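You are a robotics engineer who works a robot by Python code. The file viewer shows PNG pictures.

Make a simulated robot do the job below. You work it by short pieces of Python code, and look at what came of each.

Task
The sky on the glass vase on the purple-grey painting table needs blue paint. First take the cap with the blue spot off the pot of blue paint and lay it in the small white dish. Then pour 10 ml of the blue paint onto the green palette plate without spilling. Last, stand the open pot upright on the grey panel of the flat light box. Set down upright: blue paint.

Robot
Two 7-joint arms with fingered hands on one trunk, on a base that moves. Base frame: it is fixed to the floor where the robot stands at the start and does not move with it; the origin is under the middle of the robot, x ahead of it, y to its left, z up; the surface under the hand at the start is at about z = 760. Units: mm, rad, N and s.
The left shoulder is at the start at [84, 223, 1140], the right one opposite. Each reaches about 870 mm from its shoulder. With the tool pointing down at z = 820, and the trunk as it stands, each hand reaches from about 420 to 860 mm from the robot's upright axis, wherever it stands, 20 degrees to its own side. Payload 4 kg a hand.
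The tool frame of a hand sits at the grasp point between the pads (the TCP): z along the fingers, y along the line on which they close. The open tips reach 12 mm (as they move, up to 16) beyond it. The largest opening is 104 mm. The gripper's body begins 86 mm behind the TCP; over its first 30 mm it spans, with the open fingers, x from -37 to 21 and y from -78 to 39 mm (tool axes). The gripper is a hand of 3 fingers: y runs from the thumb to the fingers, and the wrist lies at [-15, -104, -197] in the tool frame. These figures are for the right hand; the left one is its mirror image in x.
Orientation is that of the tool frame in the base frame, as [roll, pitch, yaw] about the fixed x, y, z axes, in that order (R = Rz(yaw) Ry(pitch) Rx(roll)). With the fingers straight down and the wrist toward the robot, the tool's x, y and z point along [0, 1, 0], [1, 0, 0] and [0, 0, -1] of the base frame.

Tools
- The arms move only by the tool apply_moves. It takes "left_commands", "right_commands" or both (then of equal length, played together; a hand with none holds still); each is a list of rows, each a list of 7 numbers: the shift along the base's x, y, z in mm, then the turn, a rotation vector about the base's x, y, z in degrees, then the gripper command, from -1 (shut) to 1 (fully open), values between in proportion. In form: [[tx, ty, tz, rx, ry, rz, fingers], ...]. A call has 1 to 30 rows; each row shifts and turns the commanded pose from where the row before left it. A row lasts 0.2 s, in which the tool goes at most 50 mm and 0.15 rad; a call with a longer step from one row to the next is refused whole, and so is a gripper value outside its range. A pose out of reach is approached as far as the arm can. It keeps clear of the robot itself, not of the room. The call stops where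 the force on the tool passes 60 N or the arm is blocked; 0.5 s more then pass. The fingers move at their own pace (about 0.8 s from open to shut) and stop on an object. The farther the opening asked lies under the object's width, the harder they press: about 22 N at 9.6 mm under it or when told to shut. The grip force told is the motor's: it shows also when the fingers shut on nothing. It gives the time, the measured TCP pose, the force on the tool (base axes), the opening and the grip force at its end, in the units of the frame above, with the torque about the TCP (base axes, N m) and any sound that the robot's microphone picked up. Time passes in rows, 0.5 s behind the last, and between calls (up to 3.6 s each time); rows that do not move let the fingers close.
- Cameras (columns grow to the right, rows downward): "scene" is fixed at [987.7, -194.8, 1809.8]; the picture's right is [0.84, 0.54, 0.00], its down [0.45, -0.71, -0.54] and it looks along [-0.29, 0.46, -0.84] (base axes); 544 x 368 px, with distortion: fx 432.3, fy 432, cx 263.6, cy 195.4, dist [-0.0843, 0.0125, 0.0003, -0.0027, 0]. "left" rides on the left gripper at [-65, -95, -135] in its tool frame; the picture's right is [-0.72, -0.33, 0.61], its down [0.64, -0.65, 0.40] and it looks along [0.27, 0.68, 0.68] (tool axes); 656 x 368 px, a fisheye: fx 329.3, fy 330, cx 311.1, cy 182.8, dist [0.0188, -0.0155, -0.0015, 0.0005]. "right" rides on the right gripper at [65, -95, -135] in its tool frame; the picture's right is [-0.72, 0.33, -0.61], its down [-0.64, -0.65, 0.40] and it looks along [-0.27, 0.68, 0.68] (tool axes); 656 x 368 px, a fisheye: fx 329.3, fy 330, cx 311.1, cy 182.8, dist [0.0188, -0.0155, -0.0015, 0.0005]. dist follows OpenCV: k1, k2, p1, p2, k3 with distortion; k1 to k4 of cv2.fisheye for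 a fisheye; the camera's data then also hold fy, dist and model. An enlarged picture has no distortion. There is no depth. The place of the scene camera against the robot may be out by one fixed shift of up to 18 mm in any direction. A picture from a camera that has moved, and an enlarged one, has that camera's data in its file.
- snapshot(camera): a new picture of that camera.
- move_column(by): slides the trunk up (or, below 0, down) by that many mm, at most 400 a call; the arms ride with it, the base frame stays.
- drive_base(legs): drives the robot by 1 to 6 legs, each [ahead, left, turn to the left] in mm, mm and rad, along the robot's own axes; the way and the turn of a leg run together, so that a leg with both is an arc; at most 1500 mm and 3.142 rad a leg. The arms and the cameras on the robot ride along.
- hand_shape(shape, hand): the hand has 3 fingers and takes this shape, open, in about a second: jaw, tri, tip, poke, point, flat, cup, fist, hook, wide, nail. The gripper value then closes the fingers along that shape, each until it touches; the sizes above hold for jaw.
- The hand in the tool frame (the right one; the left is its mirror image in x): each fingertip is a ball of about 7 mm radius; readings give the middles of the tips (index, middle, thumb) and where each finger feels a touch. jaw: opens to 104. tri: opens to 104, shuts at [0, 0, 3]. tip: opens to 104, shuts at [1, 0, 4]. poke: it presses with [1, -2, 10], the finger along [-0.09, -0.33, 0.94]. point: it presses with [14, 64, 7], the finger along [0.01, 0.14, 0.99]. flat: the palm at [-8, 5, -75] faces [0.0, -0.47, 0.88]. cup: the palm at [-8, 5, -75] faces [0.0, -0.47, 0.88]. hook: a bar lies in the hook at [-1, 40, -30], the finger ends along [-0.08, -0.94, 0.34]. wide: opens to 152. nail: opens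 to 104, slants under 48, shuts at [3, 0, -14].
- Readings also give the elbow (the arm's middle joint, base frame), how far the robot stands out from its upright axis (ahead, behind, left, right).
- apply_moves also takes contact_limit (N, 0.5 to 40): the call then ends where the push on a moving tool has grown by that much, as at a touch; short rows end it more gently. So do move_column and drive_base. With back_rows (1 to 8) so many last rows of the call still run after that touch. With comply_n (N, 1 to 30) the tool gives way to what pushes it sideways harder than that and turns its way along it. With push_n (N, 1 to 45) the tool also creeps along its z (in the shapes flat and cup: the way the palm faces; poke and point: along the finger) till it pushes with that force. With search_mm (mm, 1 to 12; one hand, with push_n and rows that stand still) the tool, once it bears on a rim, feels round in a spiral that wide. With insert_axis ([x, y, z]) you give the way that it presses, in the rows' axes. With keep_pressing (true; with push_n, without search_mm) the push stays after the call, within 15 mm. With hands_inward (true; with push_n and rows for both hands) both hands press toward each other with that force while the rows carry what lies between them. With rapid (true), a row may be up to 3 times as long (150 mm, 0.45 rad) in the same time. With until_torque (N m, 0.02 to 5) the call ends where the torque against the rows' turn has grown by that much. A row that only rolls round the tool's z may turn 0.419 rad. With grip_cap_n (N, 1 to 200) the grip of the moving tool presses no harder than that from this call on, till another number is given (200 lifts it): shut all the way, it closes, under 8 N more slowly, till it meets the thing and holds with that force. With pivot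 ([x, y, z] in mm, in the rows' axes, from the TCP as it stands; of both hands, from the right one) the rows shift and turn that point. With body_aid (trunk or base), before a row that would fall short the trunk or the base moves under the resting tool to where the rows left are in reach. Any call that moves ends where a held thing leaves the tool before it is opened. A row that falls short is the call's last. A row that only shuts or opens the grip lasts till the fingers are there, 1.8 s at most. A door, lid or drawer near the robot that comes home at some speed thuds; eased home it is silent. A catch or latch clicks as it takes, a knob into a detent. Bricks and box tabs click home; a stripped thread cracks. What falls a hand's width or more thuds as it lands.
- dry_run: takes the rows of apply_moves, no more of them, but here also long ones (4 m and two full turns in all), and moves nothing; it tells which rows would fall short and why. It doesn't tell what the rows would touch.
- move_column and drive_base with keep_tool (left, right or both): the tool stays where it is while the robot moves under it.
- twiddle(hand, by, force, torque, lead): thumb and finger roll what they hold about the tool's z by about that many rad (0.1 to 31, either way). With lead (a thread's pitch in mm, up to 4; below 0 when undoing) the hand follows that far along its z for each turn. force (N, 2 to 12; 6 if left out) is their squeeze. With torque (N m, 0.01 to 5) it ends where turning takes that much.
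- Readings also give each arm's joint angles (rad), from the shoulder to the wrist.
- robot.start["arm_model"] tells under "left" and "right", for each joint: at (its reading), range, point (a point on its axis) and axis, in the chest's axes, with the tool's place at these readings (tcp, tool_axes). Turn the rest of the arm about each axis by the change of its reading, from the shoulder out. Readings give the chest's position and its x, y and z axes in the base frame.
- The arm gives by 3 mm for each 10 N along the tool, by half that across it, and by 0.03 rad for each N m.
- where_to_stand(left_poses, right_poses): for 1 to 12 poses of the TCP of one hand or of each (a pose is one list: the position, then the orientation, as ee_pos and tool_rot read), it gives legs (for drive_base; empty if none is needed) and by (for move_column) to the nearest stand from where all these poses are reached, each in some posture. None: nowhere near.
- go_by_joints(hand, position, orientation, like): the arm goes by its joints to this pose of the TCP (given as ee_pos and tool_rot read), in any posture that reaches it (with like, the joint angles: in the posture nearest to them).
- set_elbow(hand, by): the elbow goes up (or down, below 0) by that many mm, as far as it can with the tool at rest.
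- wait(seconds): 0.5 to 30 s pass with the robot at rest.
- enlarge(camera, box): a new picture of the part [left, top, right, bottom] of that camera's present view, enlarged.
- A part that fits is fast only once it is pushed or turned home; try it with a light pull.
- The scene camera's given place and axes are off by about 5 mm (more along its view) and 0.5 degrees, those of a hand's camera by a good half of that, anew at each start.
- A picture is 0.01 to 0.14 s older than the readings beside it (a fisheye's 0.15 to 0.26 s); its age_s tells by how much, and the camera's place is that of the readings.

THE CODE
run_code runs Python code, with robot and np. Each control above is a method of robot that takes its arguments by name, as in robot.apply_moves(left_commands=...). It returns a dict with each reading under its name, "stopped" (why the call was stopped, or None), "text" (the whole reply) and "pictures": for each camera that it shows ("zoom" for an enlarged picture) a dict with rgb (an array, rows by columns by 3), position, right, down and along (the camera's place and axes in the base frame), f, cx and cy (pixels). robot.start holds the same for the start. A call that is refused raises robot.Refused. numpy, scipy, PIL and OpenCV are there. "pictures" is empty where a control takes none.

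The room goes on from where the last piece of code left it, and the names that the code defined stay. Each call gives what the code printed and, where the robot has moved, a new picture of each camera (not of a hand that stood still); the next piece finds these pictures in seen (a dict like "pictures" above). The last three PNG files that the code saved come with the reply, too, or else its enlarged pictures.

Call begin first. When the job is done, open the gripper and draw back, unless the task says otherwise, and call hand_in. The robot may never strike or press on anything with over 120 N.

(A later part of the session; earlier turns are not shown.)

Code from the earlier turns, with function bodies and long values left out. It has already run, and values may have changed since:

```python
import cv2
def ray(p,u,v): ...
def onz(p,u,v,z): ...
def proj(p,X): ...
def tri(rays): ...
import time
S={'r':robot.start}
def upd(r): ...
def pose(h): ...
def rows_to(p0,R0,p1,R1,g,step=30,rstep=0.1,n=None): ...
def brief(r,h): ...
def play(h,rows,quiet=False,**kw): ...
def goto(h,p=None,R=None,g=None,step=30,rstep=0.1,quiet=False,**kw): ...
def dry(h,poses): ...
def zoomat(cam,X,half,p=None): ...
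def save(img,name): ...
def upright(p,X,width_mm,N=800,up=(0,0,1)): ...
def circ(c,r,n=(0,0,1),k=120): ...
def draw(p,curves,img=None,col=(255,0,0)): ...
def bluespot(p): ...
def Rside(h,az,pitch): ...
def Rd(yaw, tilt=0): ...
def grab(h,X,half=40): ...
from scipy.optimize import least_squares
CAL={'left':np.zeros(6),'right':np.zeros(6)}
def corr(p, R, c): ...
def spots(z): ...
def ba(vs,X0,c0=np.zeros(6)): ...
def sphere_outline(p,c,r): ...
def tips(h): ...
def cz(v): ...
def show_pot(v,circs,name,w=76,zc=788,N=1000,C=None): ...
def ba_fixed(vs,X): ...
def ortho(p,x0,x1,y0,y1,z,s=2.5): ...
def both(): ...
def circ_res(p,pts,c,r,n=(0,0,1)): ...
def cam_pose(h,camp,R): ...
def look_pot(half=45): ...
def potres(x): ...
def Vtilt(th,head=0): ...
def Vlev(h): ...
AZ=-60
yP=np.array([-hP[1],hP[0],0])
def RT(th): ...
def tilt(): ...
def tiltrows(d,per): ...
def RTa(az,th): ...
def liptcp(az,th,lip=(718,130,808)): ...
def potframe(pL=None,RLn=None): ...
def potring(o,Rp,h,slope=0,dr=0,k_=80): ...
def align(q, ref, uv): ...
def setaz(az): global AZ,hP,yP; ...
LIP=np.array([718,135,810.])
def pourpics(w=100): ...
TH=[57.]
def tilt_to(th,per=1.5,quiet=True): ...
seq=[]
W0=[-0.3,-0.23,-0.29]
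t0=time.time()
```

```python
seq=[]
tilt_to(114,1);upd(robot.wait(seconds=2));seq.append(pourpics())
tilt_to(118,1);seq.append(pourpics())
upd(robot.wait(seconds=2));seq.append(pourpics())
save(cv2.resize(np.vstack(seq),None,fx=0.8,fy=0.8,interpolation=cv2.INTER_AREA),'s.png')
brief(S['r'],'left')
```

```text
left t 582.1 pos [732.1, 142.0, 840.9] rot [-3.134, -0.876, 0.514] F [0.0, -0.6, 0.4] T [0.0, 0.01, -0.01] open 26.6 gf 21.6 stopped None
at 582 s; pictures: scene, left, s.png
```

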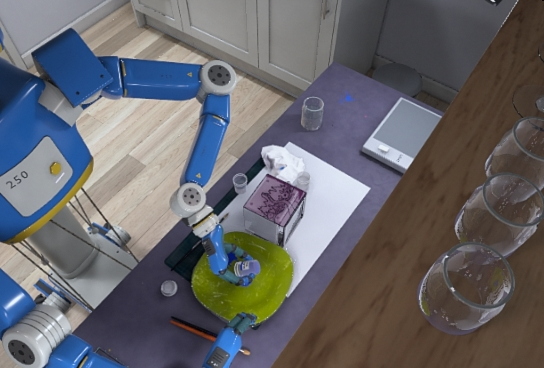

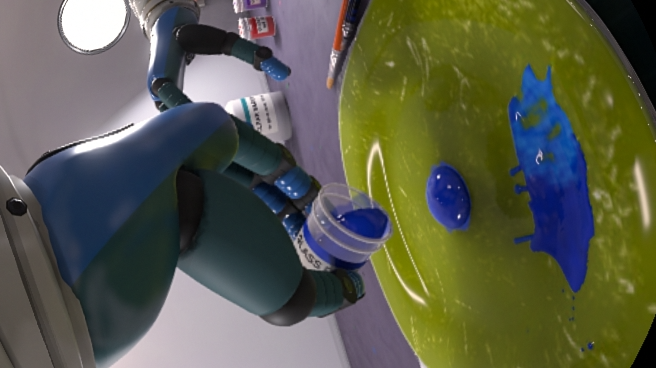

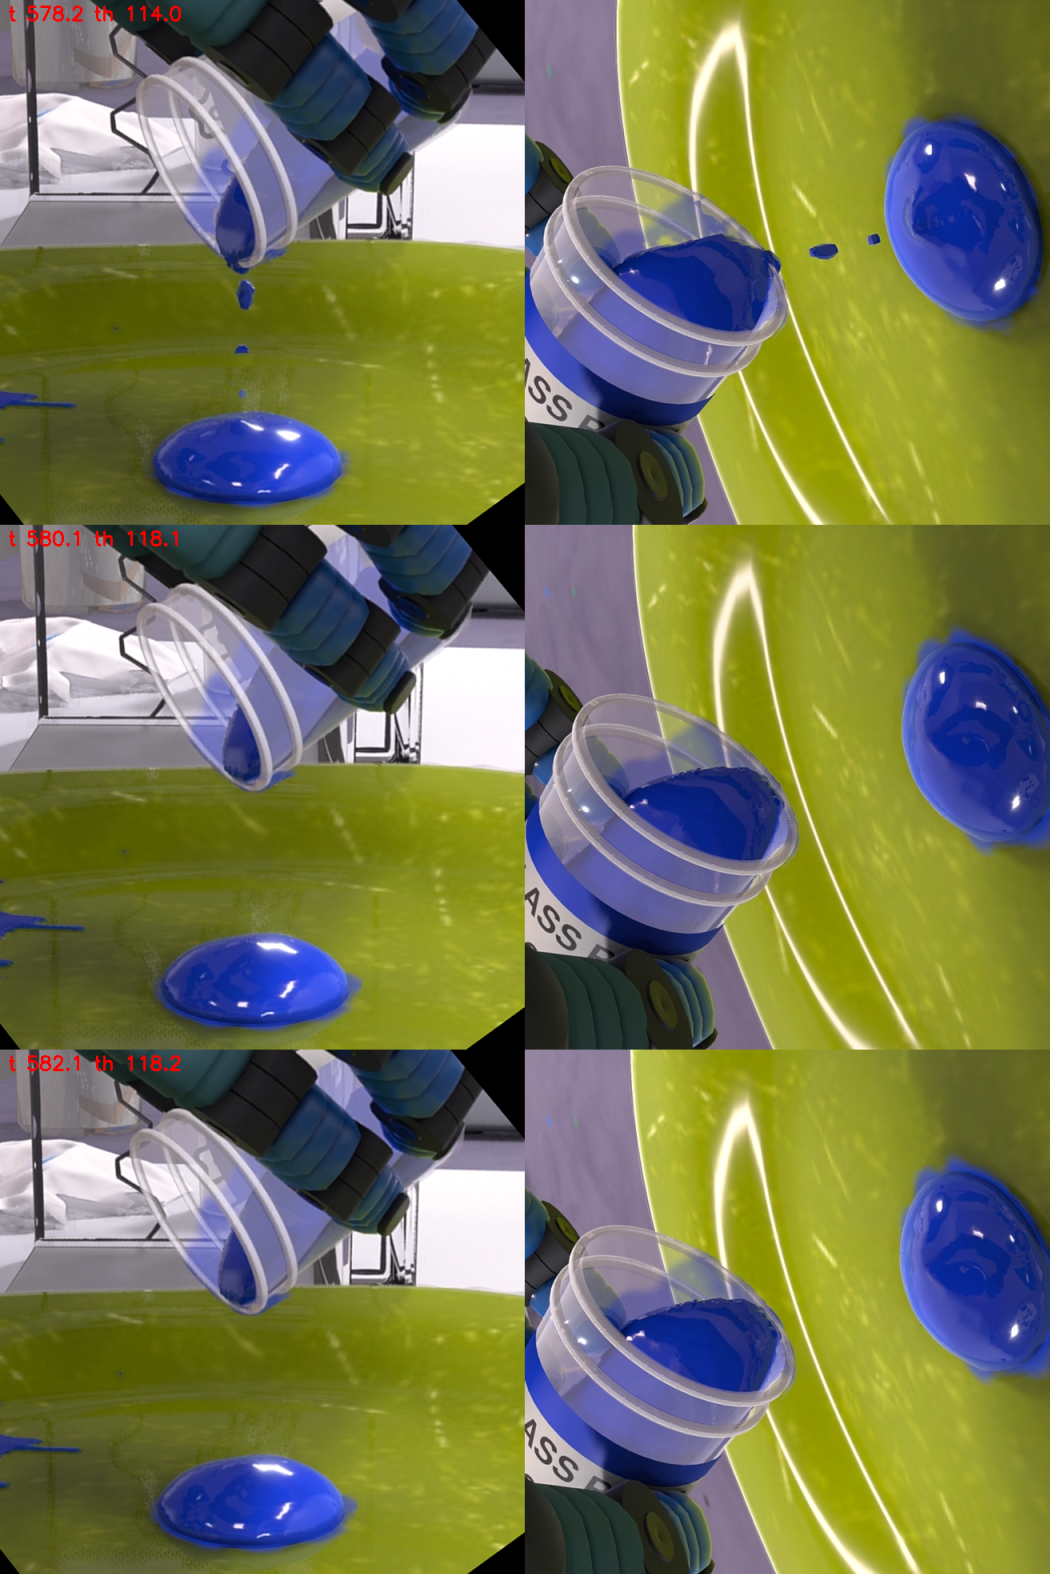

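```python
HC=np.array([716,133,772.])
def heappics(w=64):
    out=[]
    for h,half in (('right',45),('left',60)):
        z=zoomat(h,HC,half);q=corr(z,pose(h)[1],CAL[h]);out.append(upright(q,HC,w,900))
    return out
HU=heappics()
save(np.hstack([u['rgb'] for u in HU]),'h.png')
for u in HU: print(u['position'],np.degrees(np.arcsin(-u['along'][2])),np.linalg.norm(u['position']-HC))
```

```text
[ 736.84 -154.57  890.46] 22.335856519647717 311.7164345863553
[565.59 151.17 877.7 ] 34.902854855026725 184.73848445115465
at 582 s; pictures: h.png
```

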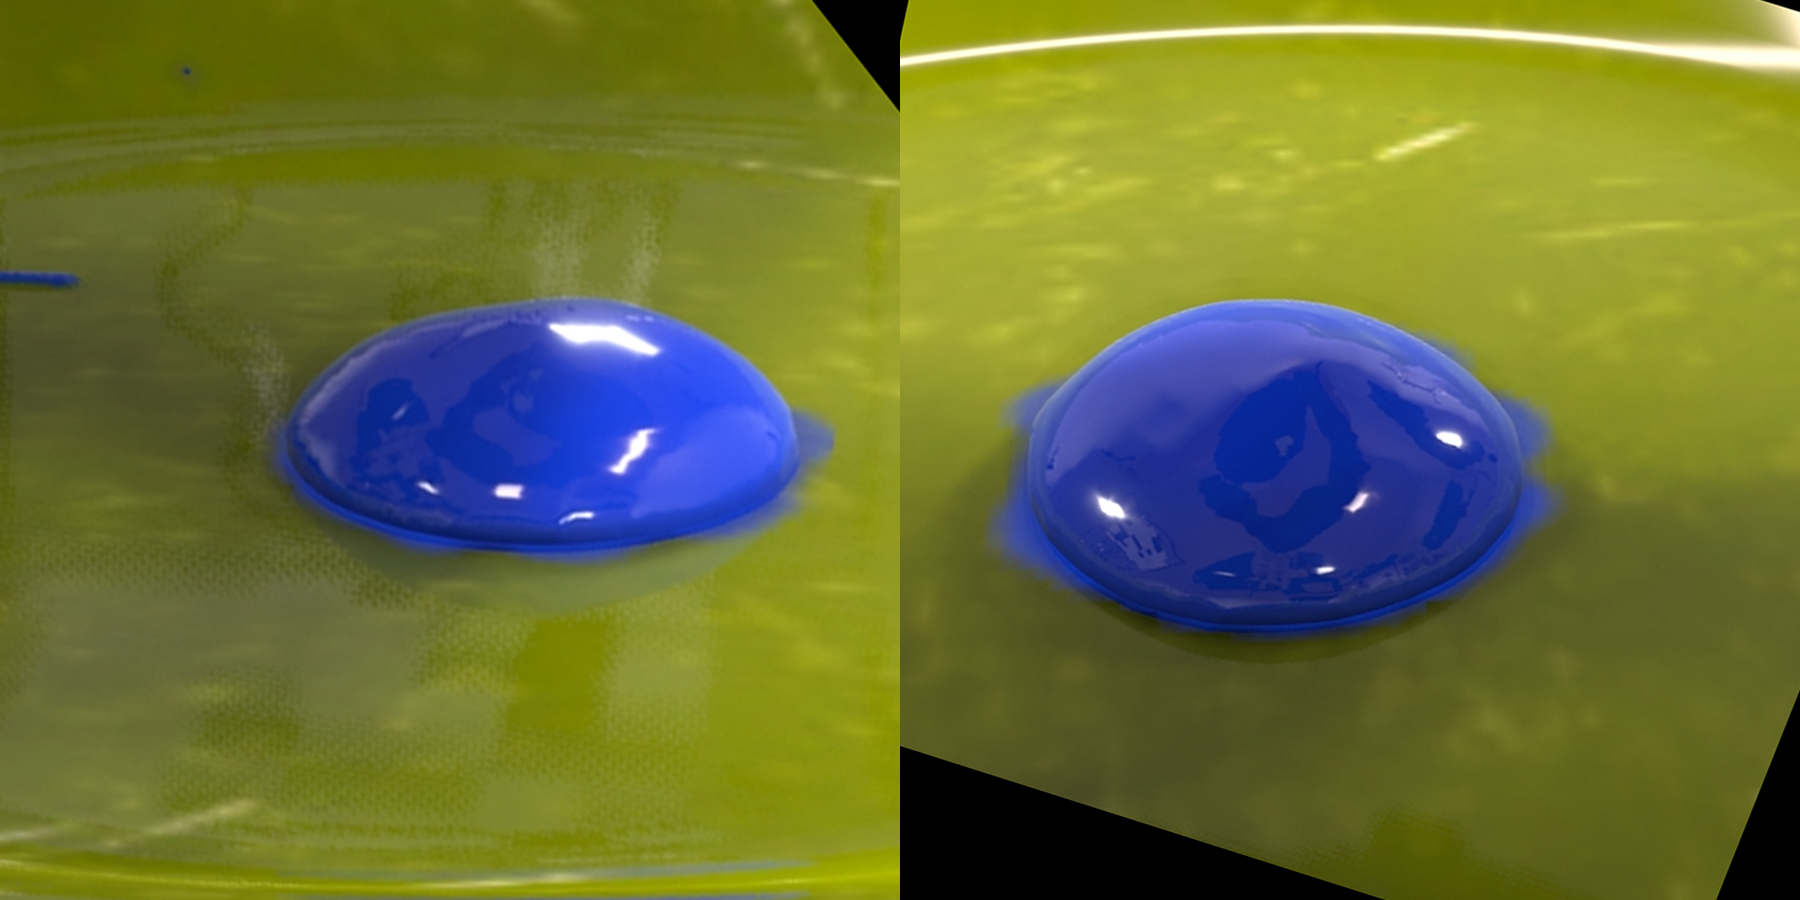

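```python
def contour(u,thr=75):
    im=cv2.GaussianBlur(u['rgb'],(0,0),1).astype(int)
    m=((im[...,2]-im[...,1]>thr*0.6)|((im[...,2]>200)&(im[...,2]>=im[...,1]))).astype(np.uint8)
    m=cv2.morphologyEx(m,cv2.MORPH_CLOSE,np.ones((5,5),np.uint8))
    cs,_=cv2.findContours(m,cv2.RETR_EXTERNAL,cv2.CHAIN_APPROX_NONE)
    c=max(cs,key=cv2.contourArea);m2=np.zeros_like(m);cv2.drawContours(m2,[c],-1,1,-1)
    m2=cv2.morphologyEx(m2,cv2.MORPH_OPEN,cv2.getStructuringElement(cv2.MORPH_ELLIPSE,(71,71)))
    cs,_=cv2.findContours(m2,cv2.RETR_EXTERNAL,cv2.CHAIN_APPROX_NONE)
    c=max(cs,key=cv2.contourArea)[:,0]
    return c[::max(1,len(c)//70)].astype(float)
def dome(x):
    cx,cy,cz_,R,Hh,p,q,lx,ly,e1,e2=x[:11]
    s=np.sin(np.linspace(0,np.pi/2,50))[:,None];t=np.linspace(0,2*np.pi,120)[None]
    hh=np.clip(1-s**p,0,1)**q
    rr=R*s*(1+e1*np.cos(2*t)+e2*np.sin(2*t))
    return np.stack([cx+rr*np.cos(t)+lx*hh,cy+rr*np.sin(t)+ly*hh,cz_+Hh*hh+0*t],-1).reshape(-1,3)
def domevol(x):
    R,Hh,p,q=x[3:7];s=np.linspace(0,1,2000)
    return 2*np.pi*R*R*Hh*np.trapezoid(s*(1-s**p)**q,s)/1000
from scipy.spatial import ConvexHull
def fitdome(Us,cons,x0=None,name='h.png'):
    n=len(Us)
    def res(x):
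        P=dome(x);o=[x[7:9]*0.05,x[9:11]*5,[(x[5]-1.7)*0.2,(x[6]-0.7)*0.4]]
        for i,(u,c) in enumerate(zip(Us,cons)):
            d=x[11+2*i:13+2*i];sc=u['f']/np.linalg.norm(x[:3]-u['position'])
            uv=proj(u,P)+d*sc;E=ConvexHull(uv).equations
            o.append((c@E[:,:2].T+E[:,2]).max(1)/sc);o.append(d*0.1)
        return np.concatenate(o)
    if x0 is None: x0=[722,133,770,18,10,1.7,0.7,0,0,0,0]
    s=least_squares(res,np.r_[x0[:11],np.zeros(2*n)],loss='soft_l1',f_scale=0.2,diff_step=None,x_scale=np.r_[1,1,1,1,1,.2,.1,1,1,.02,.02,np.ones(2*n)])
    x=s.x;ims=[]
    for i,(u,c) in enumerate(zip(Us,cons)):
        img=u['rgb'].copy();d=x[11+2*i:13+2*i];sc=u['f']/np.linalg.norm(x[:3]-u['position'])
        uv=proj(u,dome(x))+d*sc;hv=ConvexHull(uv).vertices
        cv2.polylines(img,[np.round(uv[hv]).astype(np.int32)],True,(255,0,0),1)
        for q in c: cv2.circle(img,(int(q[0]),int(q[1])),2,(255,255,255),-1)
        ims.append(img)
    save(np.hstack(ims),name)
    print('x',x,'V ml',round(domevol(x),2),'rms',round(np.sqrt(np.mean(s.fun**2)),2));return x
xd=fitdome(HU,[contour(u) for u in HU])
```

```text
code55:15: RuntimeWarning: divide by zero encountered in power
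  hh=np.clip(1-s**p,0,1)**q
code2:20: RuntimeWarning: invalid value encountered in matmul
  c=np.stack([X@p['right'],X@p['down'],X@p['along']],1)
Traceback (most recent call last):
  File "code55", line 42, in <module>
    xd=fitdome(HU,[contour(u) for u in HU])
  File "code55", line 32, in fitdome
    s=least_squares(res,np.r_[x0[:11],np.zeros(2*n)],loss='soft_l1',f_scale=0.2,diff_step=None,x_scale=np.r_[1,1,1,1,1,.2,.1,1,1,.02,.02,np.ones(2*n)])
  File "code55", line 28, in res
    uv=proj(u,P)+d*sc;E=ConvexHull(uv).equations
                        ~~~~~~~~~~^^^^
ValueError: Points cannot contain NaN
at 582 s; pictures: none, as the robot has not moved
```

```python
def fitdome(Us,cons,x0=None,name='h.png'):
    n=len(Us)
    def res(x):
        P=dome(x);o=[x[7:9]*0.05,x[9:11]*5,[(x[5]-1.7)*0.2,(x[6]-0.7)*0.4]]
        for i,(u,c) in enumerate(zip(Us,cons)):
            d=x[11+2*i:13+2*i];sc=u['f']/np.linalg.norm(x[:3]-u['position'])
            uv=proj(u,P)+d*sc;E=ConvexHull(uv).equations
            o.append((c@E[:,:2].T+E[:,2]).max(1)/sc);o.append(d*0.1)
        return np.concatenate(o)
    if x0 is None: x0=[722,133,770,18,10,1.7,0.7,0,0,0,0]
    lo=np.r_[600,50,750,5,2,1.0,0.3,-8,-8,-.2,-.2,-10*np.ones(2*n)];hi=np.r_[800,250,790,50,30,4,1.3,8,8,.2,.2,10*np.ones(2*n)]
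    s=least_squares(res,np.r_[x0[:11],np.zeros(2*n)],bounds=(lo,hi),loss='soft_l1',f_scale=0.2,x_scale=np.r_[1,1,1,1,1,.2,.1,1,1,.02,.02,np.ones(2*n)],max_nfev=80)
    x=s.x;ims=[]
    for i,(u,c) in enumerate(zip(Us,cons)):
        img=u['rgb'].copy();d=x[11+2*i:13+2*i];sc=u['f']/np.linalg.norm(x[:3]-u['position'])
        uv=proj(u,dome(x))+d*sc;hv=ConvexHull(uv).vertices
        cv2.polylines(img,[np.round(uv[hv]).astype(np.int32)],True,(255,0,0),1)
        for q in c: cv2.circle(img,(int(q[0]),int(q[1])),2,(255,255,255),-1)
        ims.append(img)
    save(np.hstack(ims),name)
    print('x',x,'V ml',round(domevol(x),2),'rms',round(np.sqrt(np.mean(s.fun**2)),2));return x
m1=[np.array([(287,435),(300,402),(330,370),(380,337),(440,313),(500,303),(570,297),(630,304),(680,322),(730,355),(770,392),(793,425),(798,450),(780,487),(730,518),(660,538),(545,548),(450,541),(370,523),(315,492),(293,463)],float),
np.array([(128,470),(135,420),(165,385),(210,346),(270,315),(330,301),(370,299),(440,307),(500,330),(560,370),(600,415),(622,465),(618,510),(585,560),(520,601),(450,622),(380,628),(300,621),(220,597),(160,555),(133,510)],float)]
xd=fitdome(HU,m1,name='h1.png')
xd2=fitdome(HU,[contour(u) for u in HU])
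```

```text
x [719.49 138.25 769.15  18.21   9.59   2.01   0.61   0.33   0.99   0.02   0.     2.74  -0.9    0.21   0.68] V ml 6.22 rms 0.14
x [720.98 137.04 771.53  18.97   8.72   2.76   0.81   1.33   0.74  -0.    -0.     1.41   0.91  -0.92   3.79] V ml 6.17 rms 0.27
at 582 s; pictures: h1.png, h.png
```

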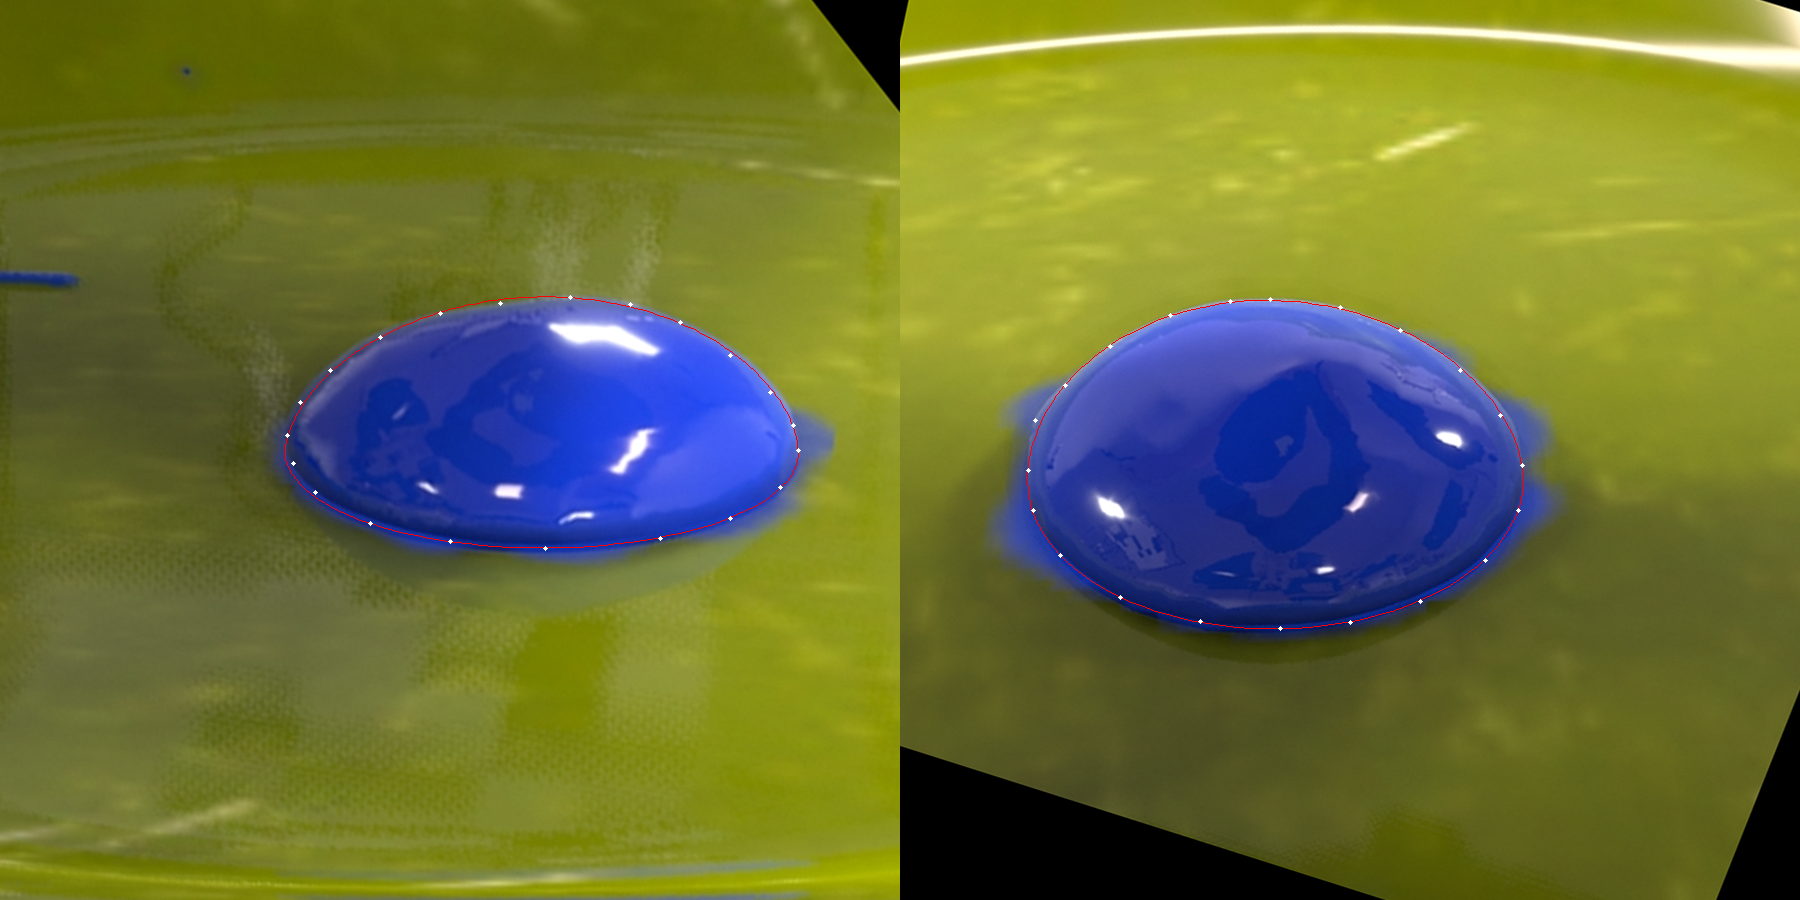

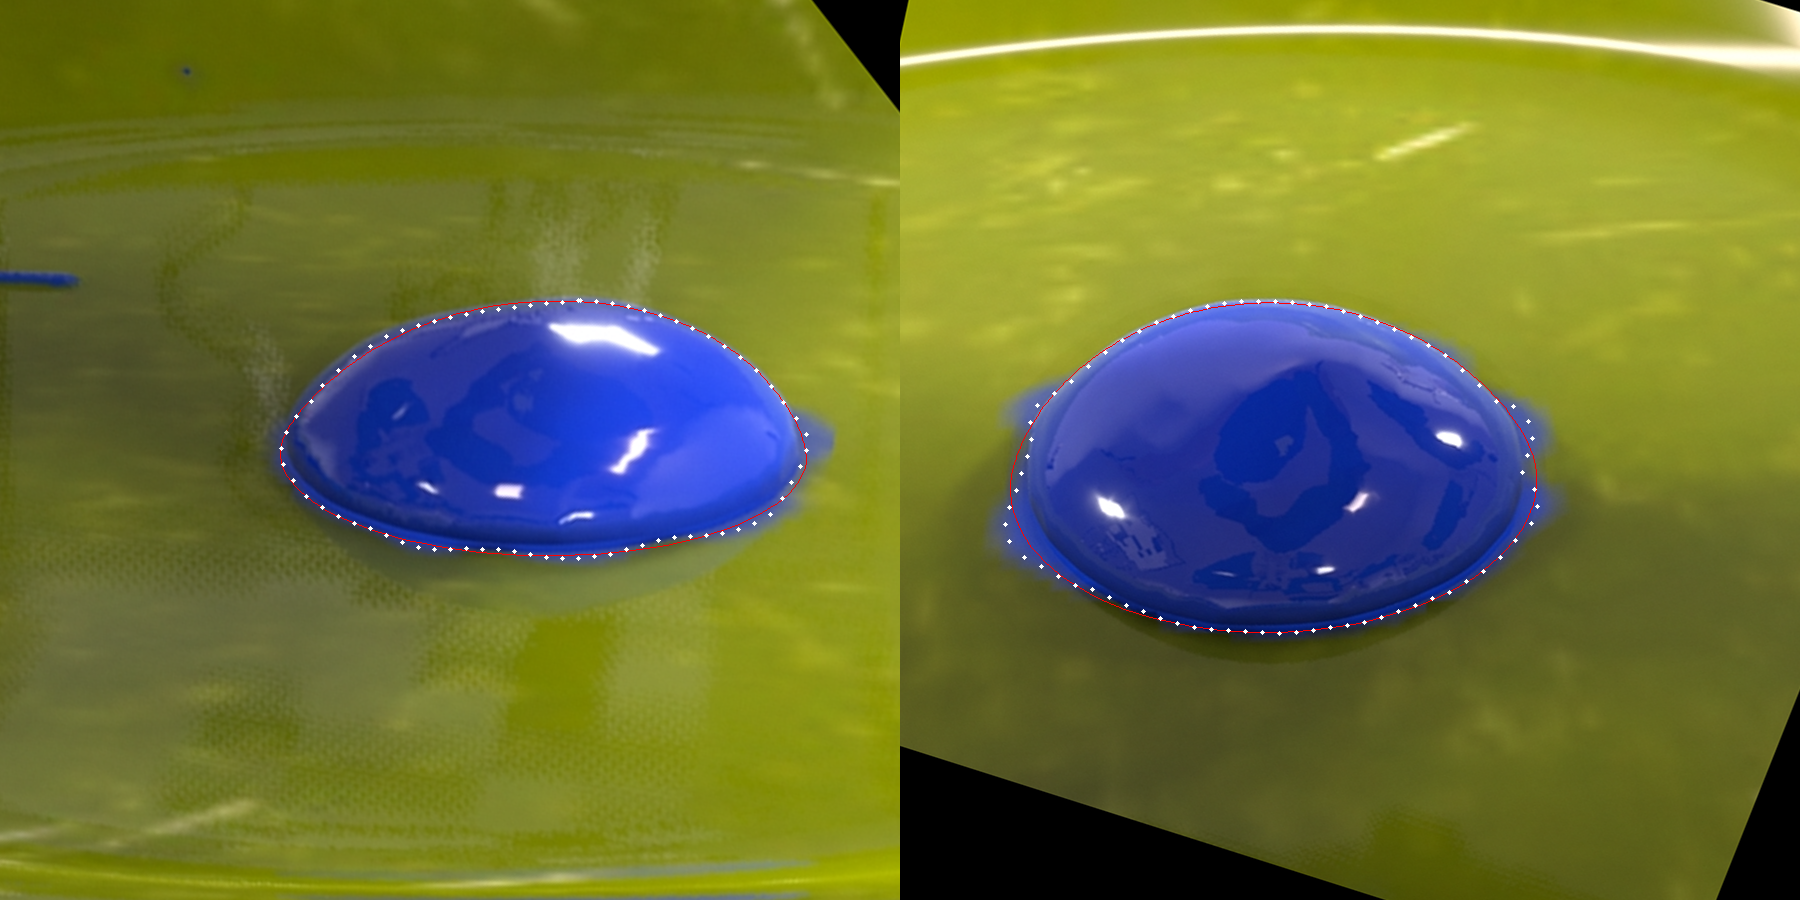

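```python
HC=np.array([721,137,773.])
def throws(ths):
    t0=TH[0];rows=[]
    for t in ths:
        rows.append(list(liptcp(AZ,t,LIP)-liptcp(AZ,t0,LIP))+list(yP*(t-t0))+[-1]);t0=t
    TH[0]=t0;return rows
def pulse(peak,hold=2,back=106):
    t0=TH[0];n=max(1,int(np.ceil((peak-3-t0)/4)))
    up=list(np.linspace(t0,max(t0,peak-3),n+1)[1:])+[max(t0,peak-1.5),peak]+[peak]*hold
    m=int(np.ceil((peak-back)/6));dn=list(np.linspace(peak,back,m+1)[1:])
    r=play('left',throws(up+dn+[back]*2),quiet=True)
    if r['stopped']: print('STOPPED',r['stopped'])
    return r
def heaparea():
    z=zoomat('right',HC,45);u=upright(corr(z,pose('right')[1],CAL['right']),HC,64,900)
    c=contour(u);return cv2.contourArea(c.astype(np.float32))*(64/900)**2,c[:,0].max()-c[:,0].min(),c[:,1].max()-c[:,1].min()
A0=heaparea();print(A0)
for pk in (120,122,124):
    pulse(pk);A=heaparea();print(pk,A,tilt())
    if A[0]>A0[0]*1.03: break
save(pourpics(),'s.png')
```

```text
(529.1121777777778, np.float64(529.0), np.float64(261.0))
120 (528.9503604938271, np.float64(521.0), np.float64(261.0)) (np.float64(106.10184208930761), np.float64(-0.24043354597586217))
122 (581.6092444444445, np.float64(548.0), np.float64(267.0)) (np.float64(106.0444759028199), np.float64(-0.0874518447472286))
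at 589 s; pictures: scene, left, s.png
```

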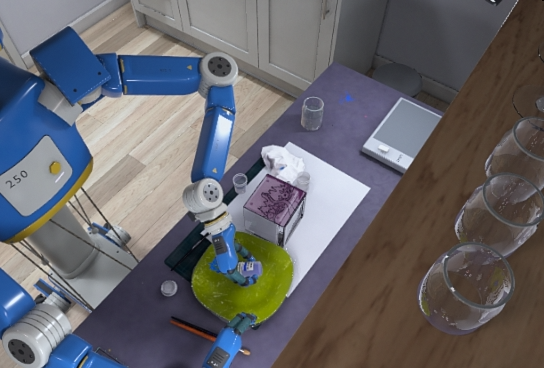

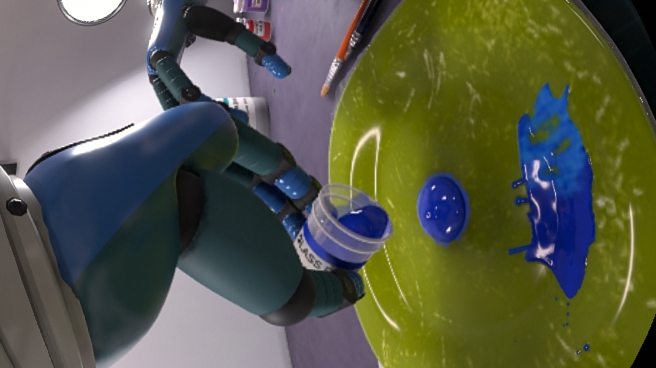

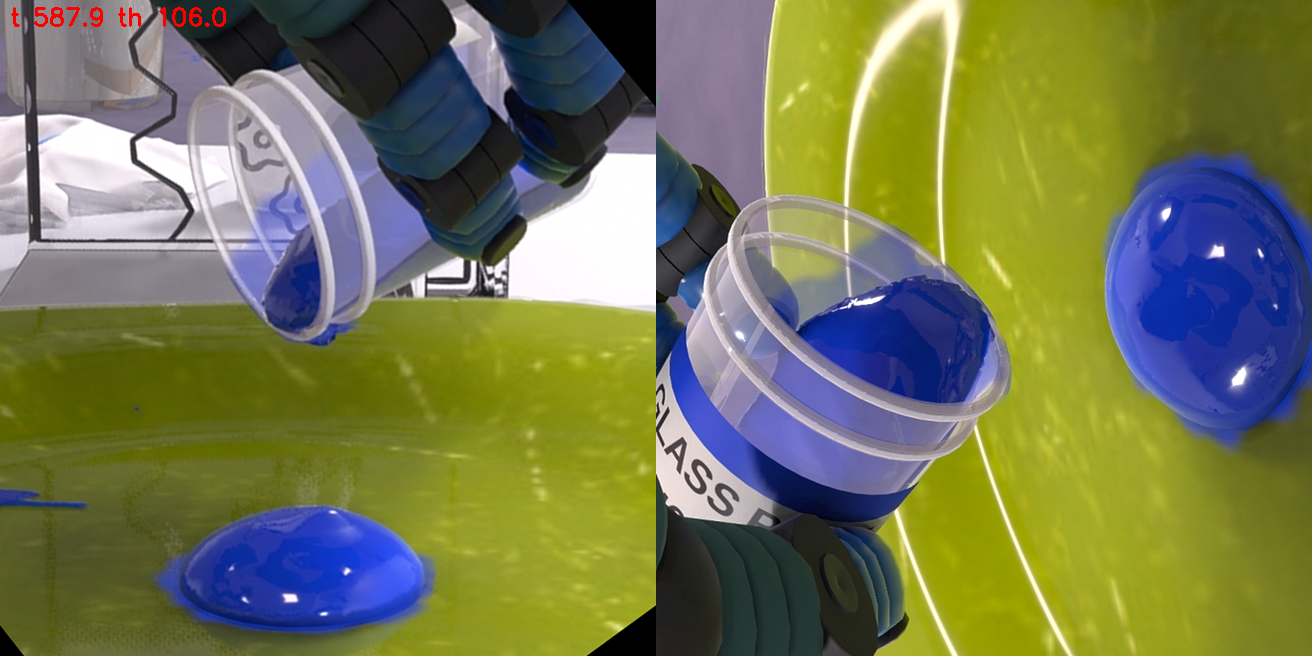

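```python
for pk in (123,125,127,129):
    pulse(pk,back=108);A=heaparea();print(pk,A,'~V',round(6.2*(A[0]/529)**1.42,1))
    if A[0]>660: break
upd(robot.wait(seconds=1))
save(pourpics(),'s.png')
HU=heappics();save(np.hstack([u['rgb'] for u in HU]),'h.png')
```

```text
123 (663.458449382716, np.float64(608.0), np.float64(290.0)) ~V 8.6
at 593 s; pictures: scene, s.png, h.png
```

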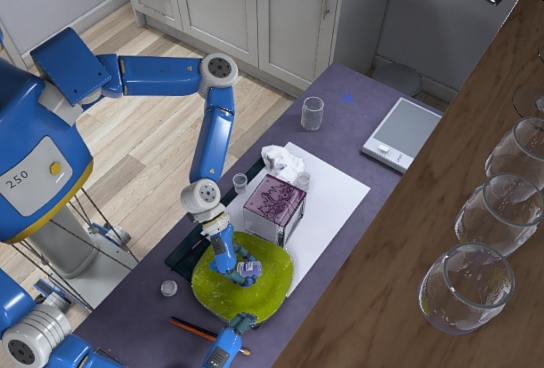

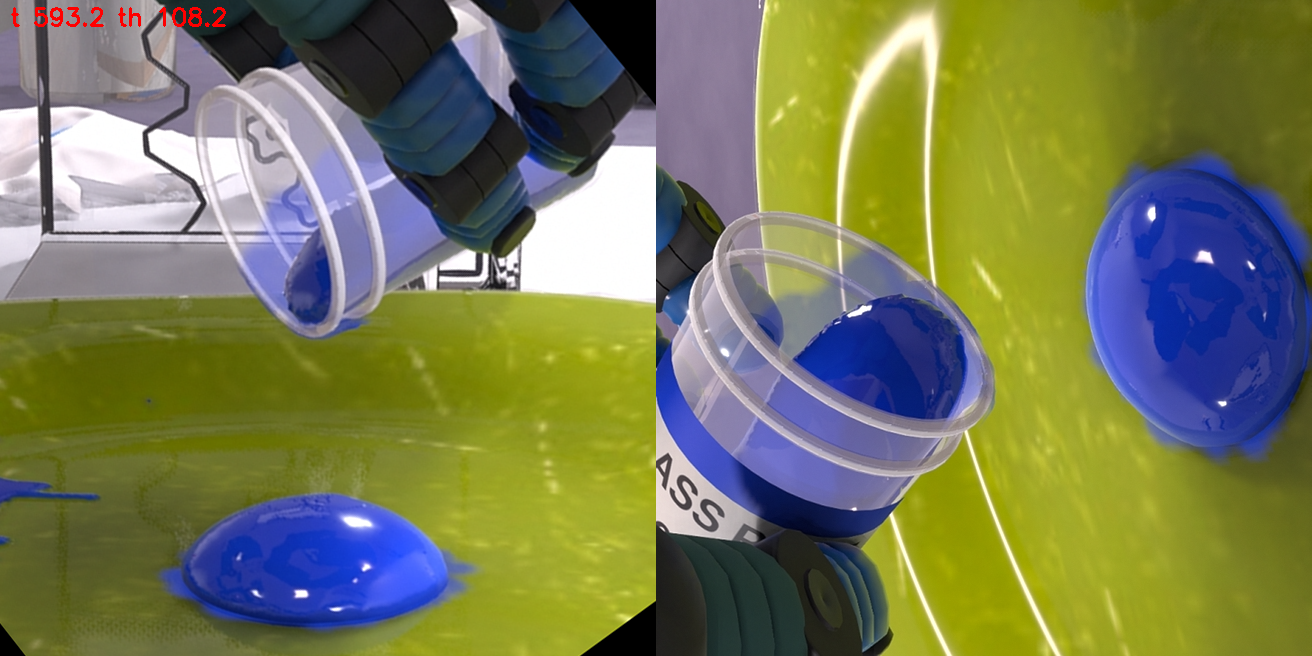

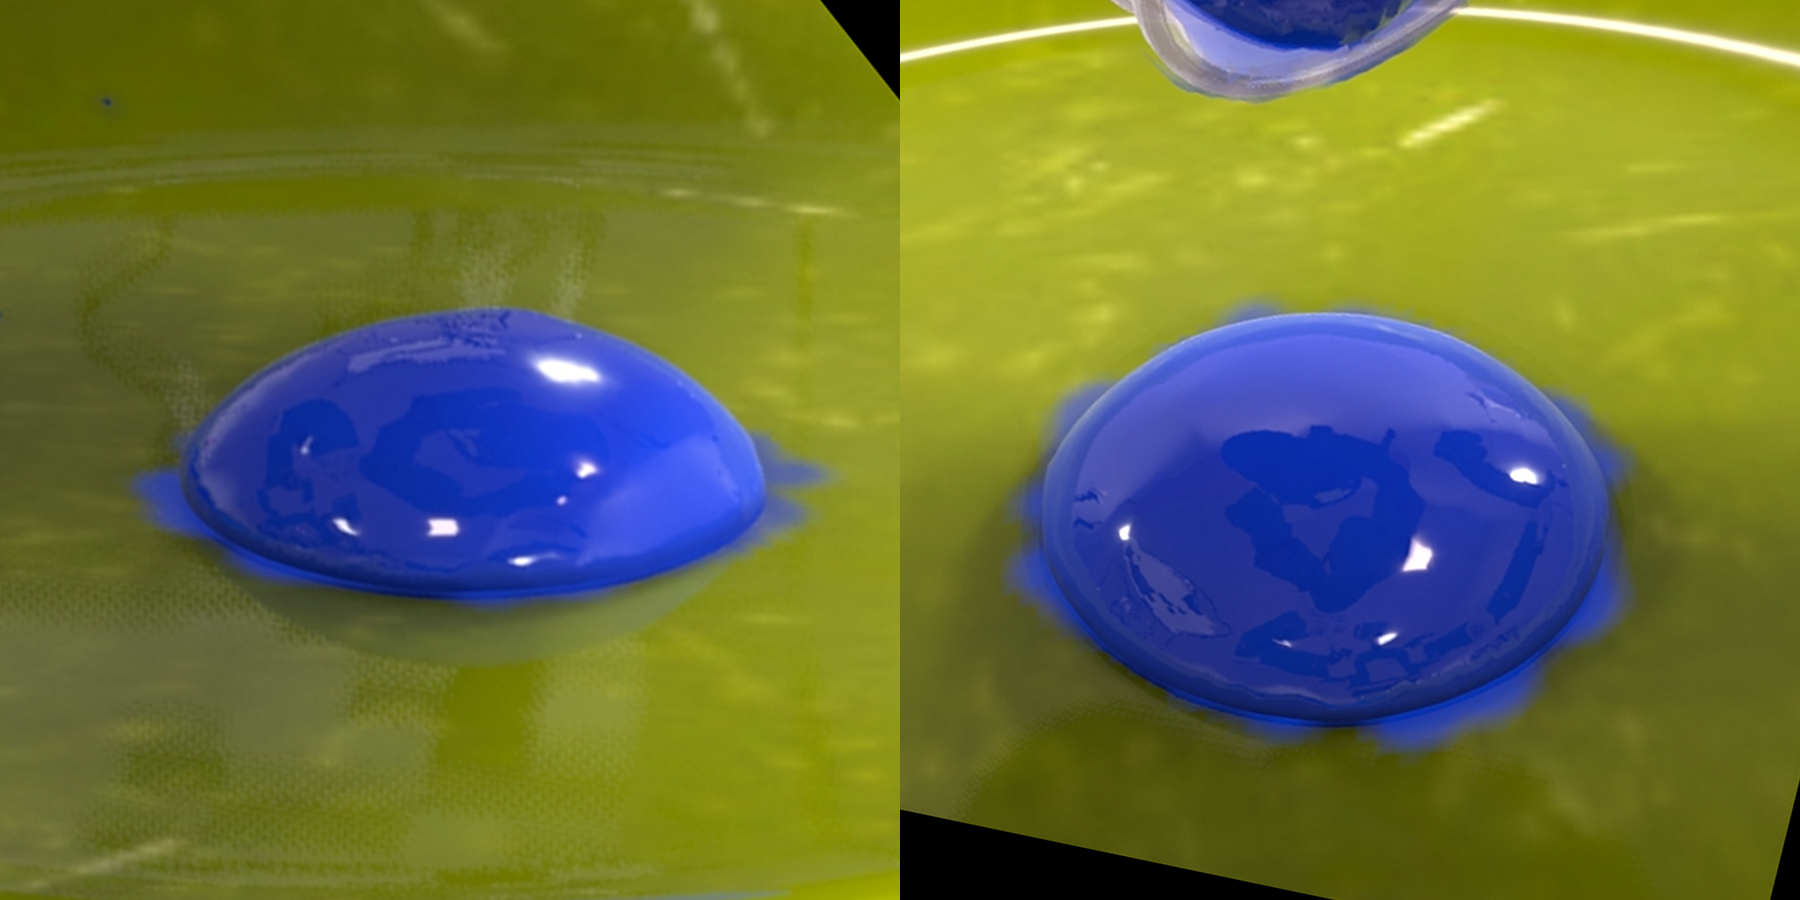

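```python
m2=[np.array([(182,475),(190,443),(220,408),(270,368),(330,339),(400,316),(470,308),(520,308),(580,324),(640,347),(700,388),(745,435),(762,470),(765,497),(745,531),(690,562),(600,587),(480,596),(380,590),(290,571),(220,536),(190,505)],float),
np.array([(141,520),(150,465),(185,415),(240,365),(310,327),(400,312),(480,316),(550,337),(620,378),(675,435),(706,495),(705,560),(675,620),(610,675),(520,711),(425,723),(340,713),(260,685),(195,636),(153,575)],float)]
xd=fitdome(HU,m2,x0=xd,name='h1.png')
W1=[];t0=time.time()
for i in range(6):
    r=upd(robot.wait(seconds=30));W1.append(r['left_mean force'][2]);print(r['left_mean force'],r['right_mean force'],round(time.time()-t0))
    if time.time()-t0>330: break
print(np.mean(W1),len(W1),heaparea())
```

```text
x [720.96 138.6  769.    20.62  11.61   1.55   0.62   0.07   1.7    0.02  -0.     1.63  -0.88  -0.13   1.22] V ml 8.76 rms 0.12
[-0.02, 0.0, -0.18] [-0.02, 0.05, -0.01] 39
[-0.01, 0.01, -0.15] [-0.01, -0.02, -0.01] 87
[0.04, -0.05, -0.14] [-0.01, 0.03, -0.01] 135
[-0.05, 0.01, -0.09] [0.02, 0.0, -0.04] 181
[0.04, -0.01, -0.13] [-0.03, 0.03, 0.0] 227
[-0.02, -0.02, -0.15] [-0.03, 0.0, 0.01] 266
-0.13999999999999999 6 (645.5801679012345, np.float64(578.0), np.float64(288.0))
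at 773 s; pictures: scene, h1.png
```

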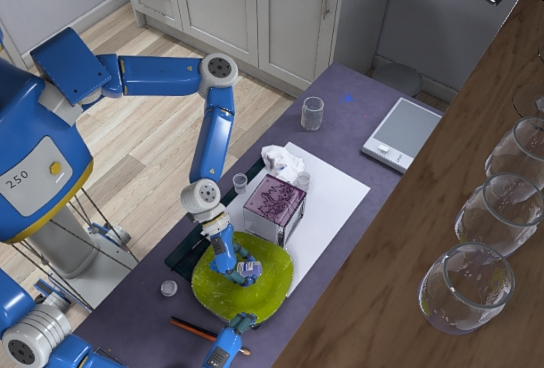

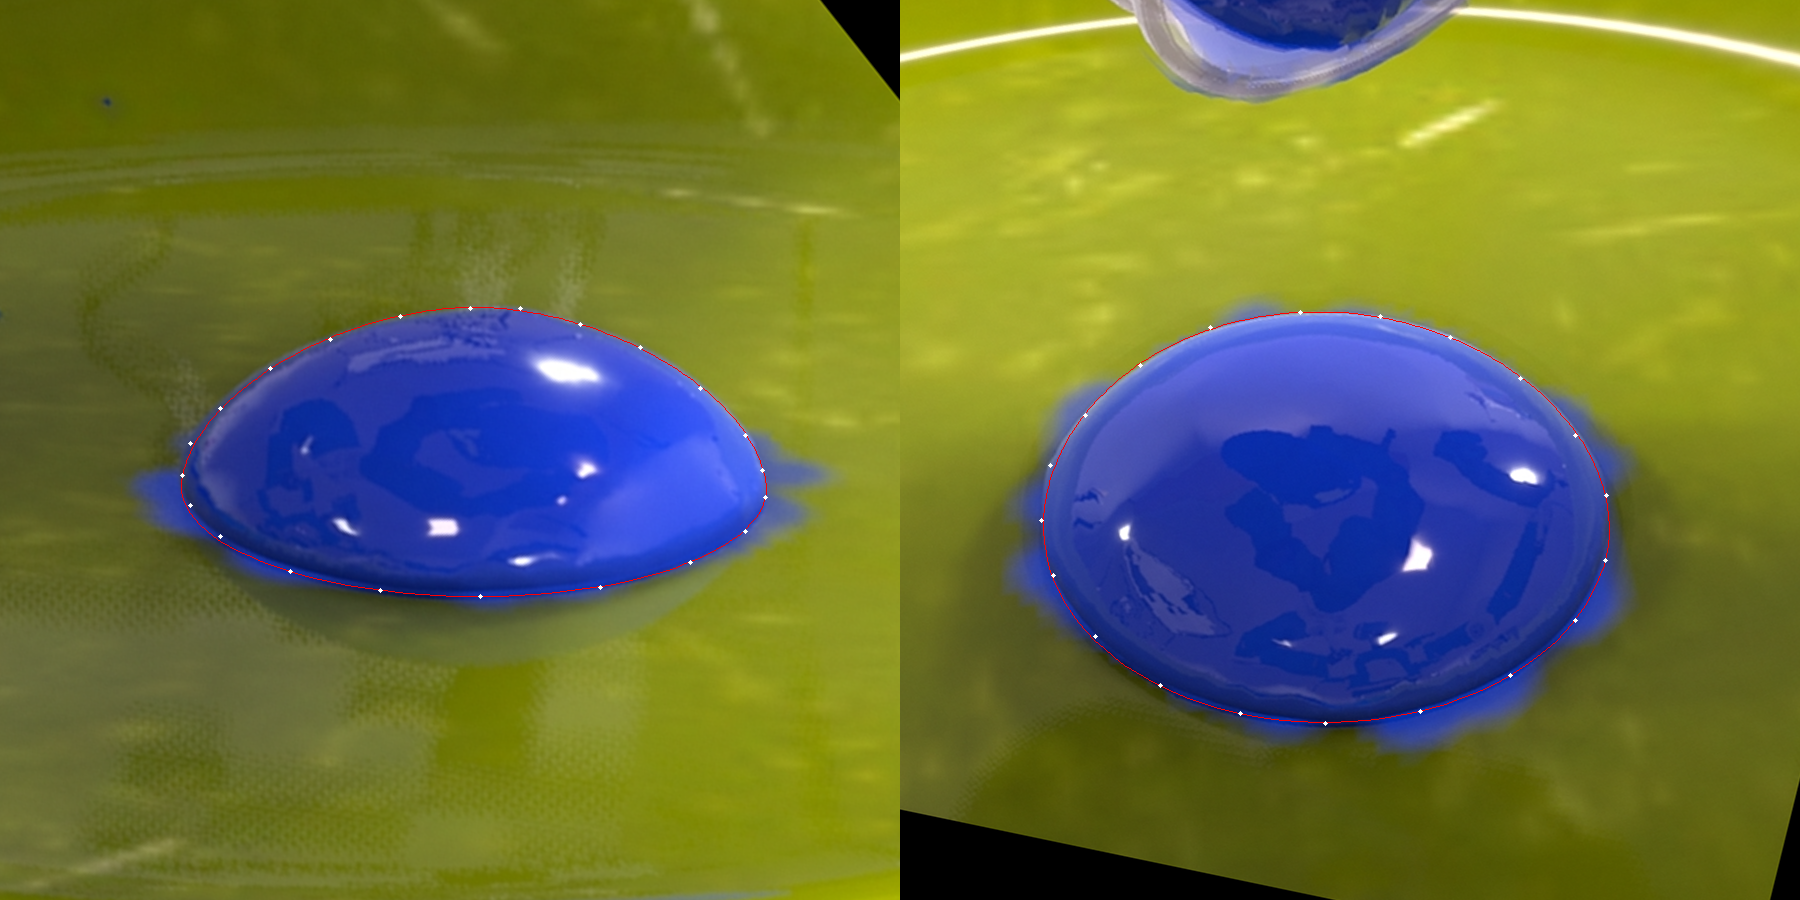

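```python
t0=time.time()
for i in range(8):
    r=upd(robot.wait(seconds=30));W1.append(r['left_mean force'][2]);print(r['left_mean force'],r['right_mean force'],round(time.time()-t0))
    if time.time()-t0>330: break
print(np.mean(W1),len(W1))
```

```text
[-0.03, 0.03, -0.17] [0.03, -0.02, -0.02] 42
[0.03, -0.03, -0.12] [0.01, 0.01, 0.0] 100
[-0.05, -0.07, -0.19] [0.0, 0.0, -0.03] 151
[0.05, 0.0, -0.14] [-0.02, 0.03, 0.04] 204
[-0.03, 0.02, -0.14] [0.02, -0.02, -0.01] 257
[0.02, 0.0, -0.14] [-0.01, 0.02, 0.0] 310
[-0.03, 0.02, -0.11] [-0.06, -0.02, 0.01] 370
-0.14230769230769233 13
at 983 s; pictures: scene
```

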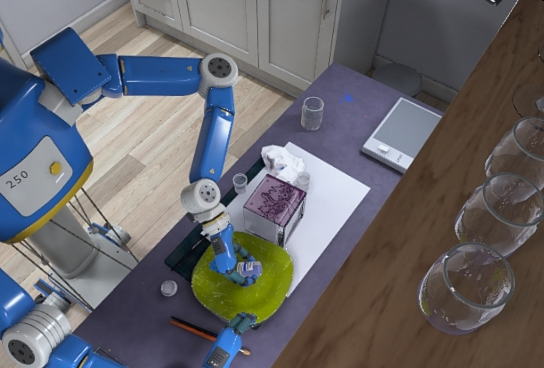

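```python
t0=time.time()
for i in range(8):
    r=upd(robot.wait(seconds=30));W1.append(r['left_mean force'][2]);print(r['left_mean force'],r['right_mean force'],round(time.time()-t0))
    if time.time()-t0>330: break
print(np.mean(W1), len(W1), np.std(W1))
save(pourpics(),'s.png')
```

```text
[-0.02, 0.03, -0.19] [0.01, -0.01, -0.03] 52
[0.0, 0.03, -0.17] [0.02, -0.07, 0.02] 102
[0.03, 0.0, -0.14] [0.02, 0.04, 0.0] 152
[-0.01, 0.0, -0.16] [0.01, 0.0, 0.02] 201
[-0.02, -0.03, -0.14] [0.01, -0.03, -0.01] 251
[-0.02, 0.06, -0.15] [0.01, 0.02, 0.03] 305
[-0.03, 0.04, -0.15] [-0.03, 0.02, -0.01] 356
-0.14750000000000002 20 0.024469368606484312
at 1193 s; pictures: scene, s.png
```

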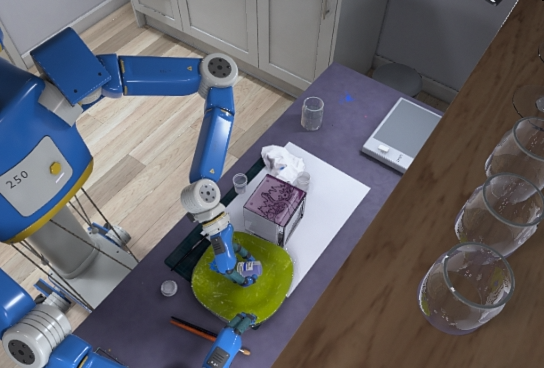

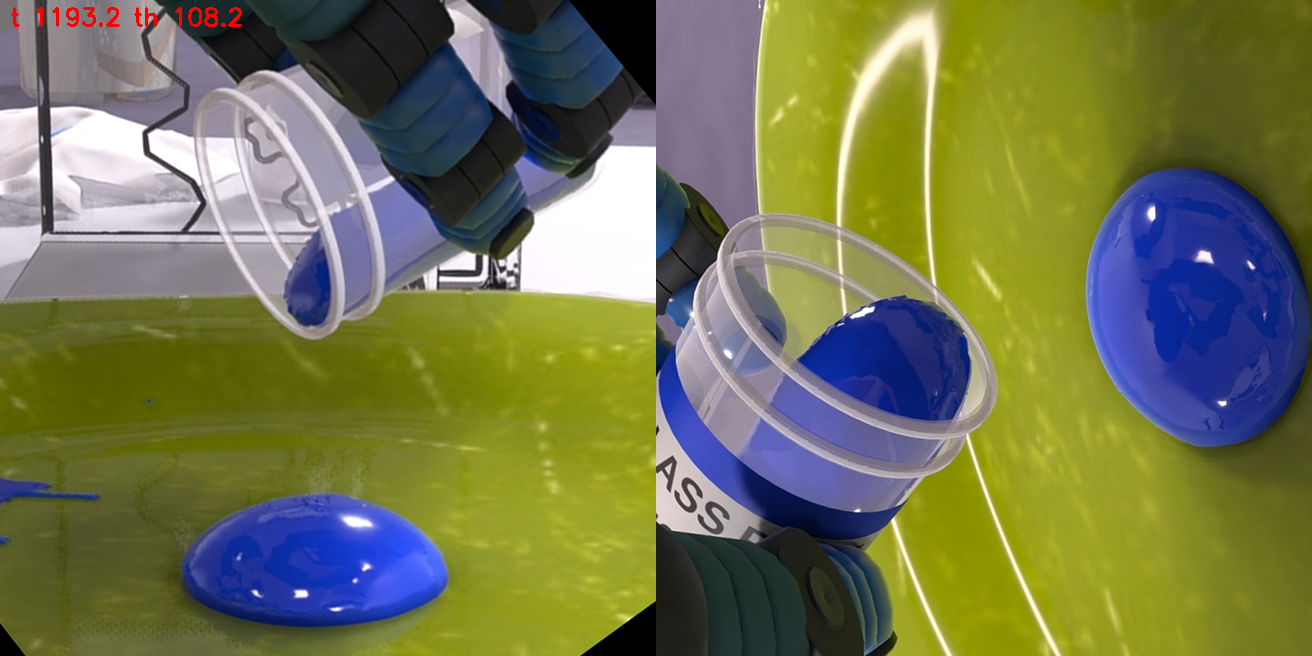

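```python
tilt_to(88,2.5)
camR=corr(robot.snapshot(camera='right')['pictures']['right'],pose('right')[1],CAL['right'])['position'];print(camR)
PV=np.array([725,130,888.])
dry('left',[(PV,RTa(-150,88)),(PV,RTa(-175,88)),(PV,RTa(-130,88)),(PV,RTa(-87,88))])
goto('left',PV,RTa(-150,88),step=8)
def potview(w=80,N=900):
    upd(robot.wait(seconds=0.6))
    o,Rp=potframe();cen=o+Rp.apply([0,0,26])
    z=zoomat('right',cen,48);q=corr(z,pose('right')[1],CAL['right'])
    U=upright(q,cen,w,N);U['o']=o;U['Rp']=Rp;return U
PVs=[potview()]
goto('left',PV,RTa(-175,88),rstep=0.05)
PVs.append(potview())
save(np.hstack([u['rgb'] for u in PVs]),'v.png')
```

```text
[ 737.04 -154.47  890.36]
every row is in reach
left fingertips at the last pose, as now bent (base frame): [[746.0, 127.0, 881.0], [744.0, 143.0, 887.0], [702.0, 130.0, 885.0]]
left t 1197.5 pos [725.7, 130.1, 886.4] rot [3.141, -0.352, 0.521] F [-0.3, 0.5, 0.0] T [0.02, -0.01, 0.02] open 24.1 gf 22.7 stopped None
left t 1200.3 pos [725.0, 130.3, 889.0] rot [3.141, -0.348, 0.093] F [-0.4, -0.1, -0.1] T [0.0, -0.03, -0.01] open 24.1 gf 22.1 stopped None
at 1201 s; pictures: scene, left, v.png
```

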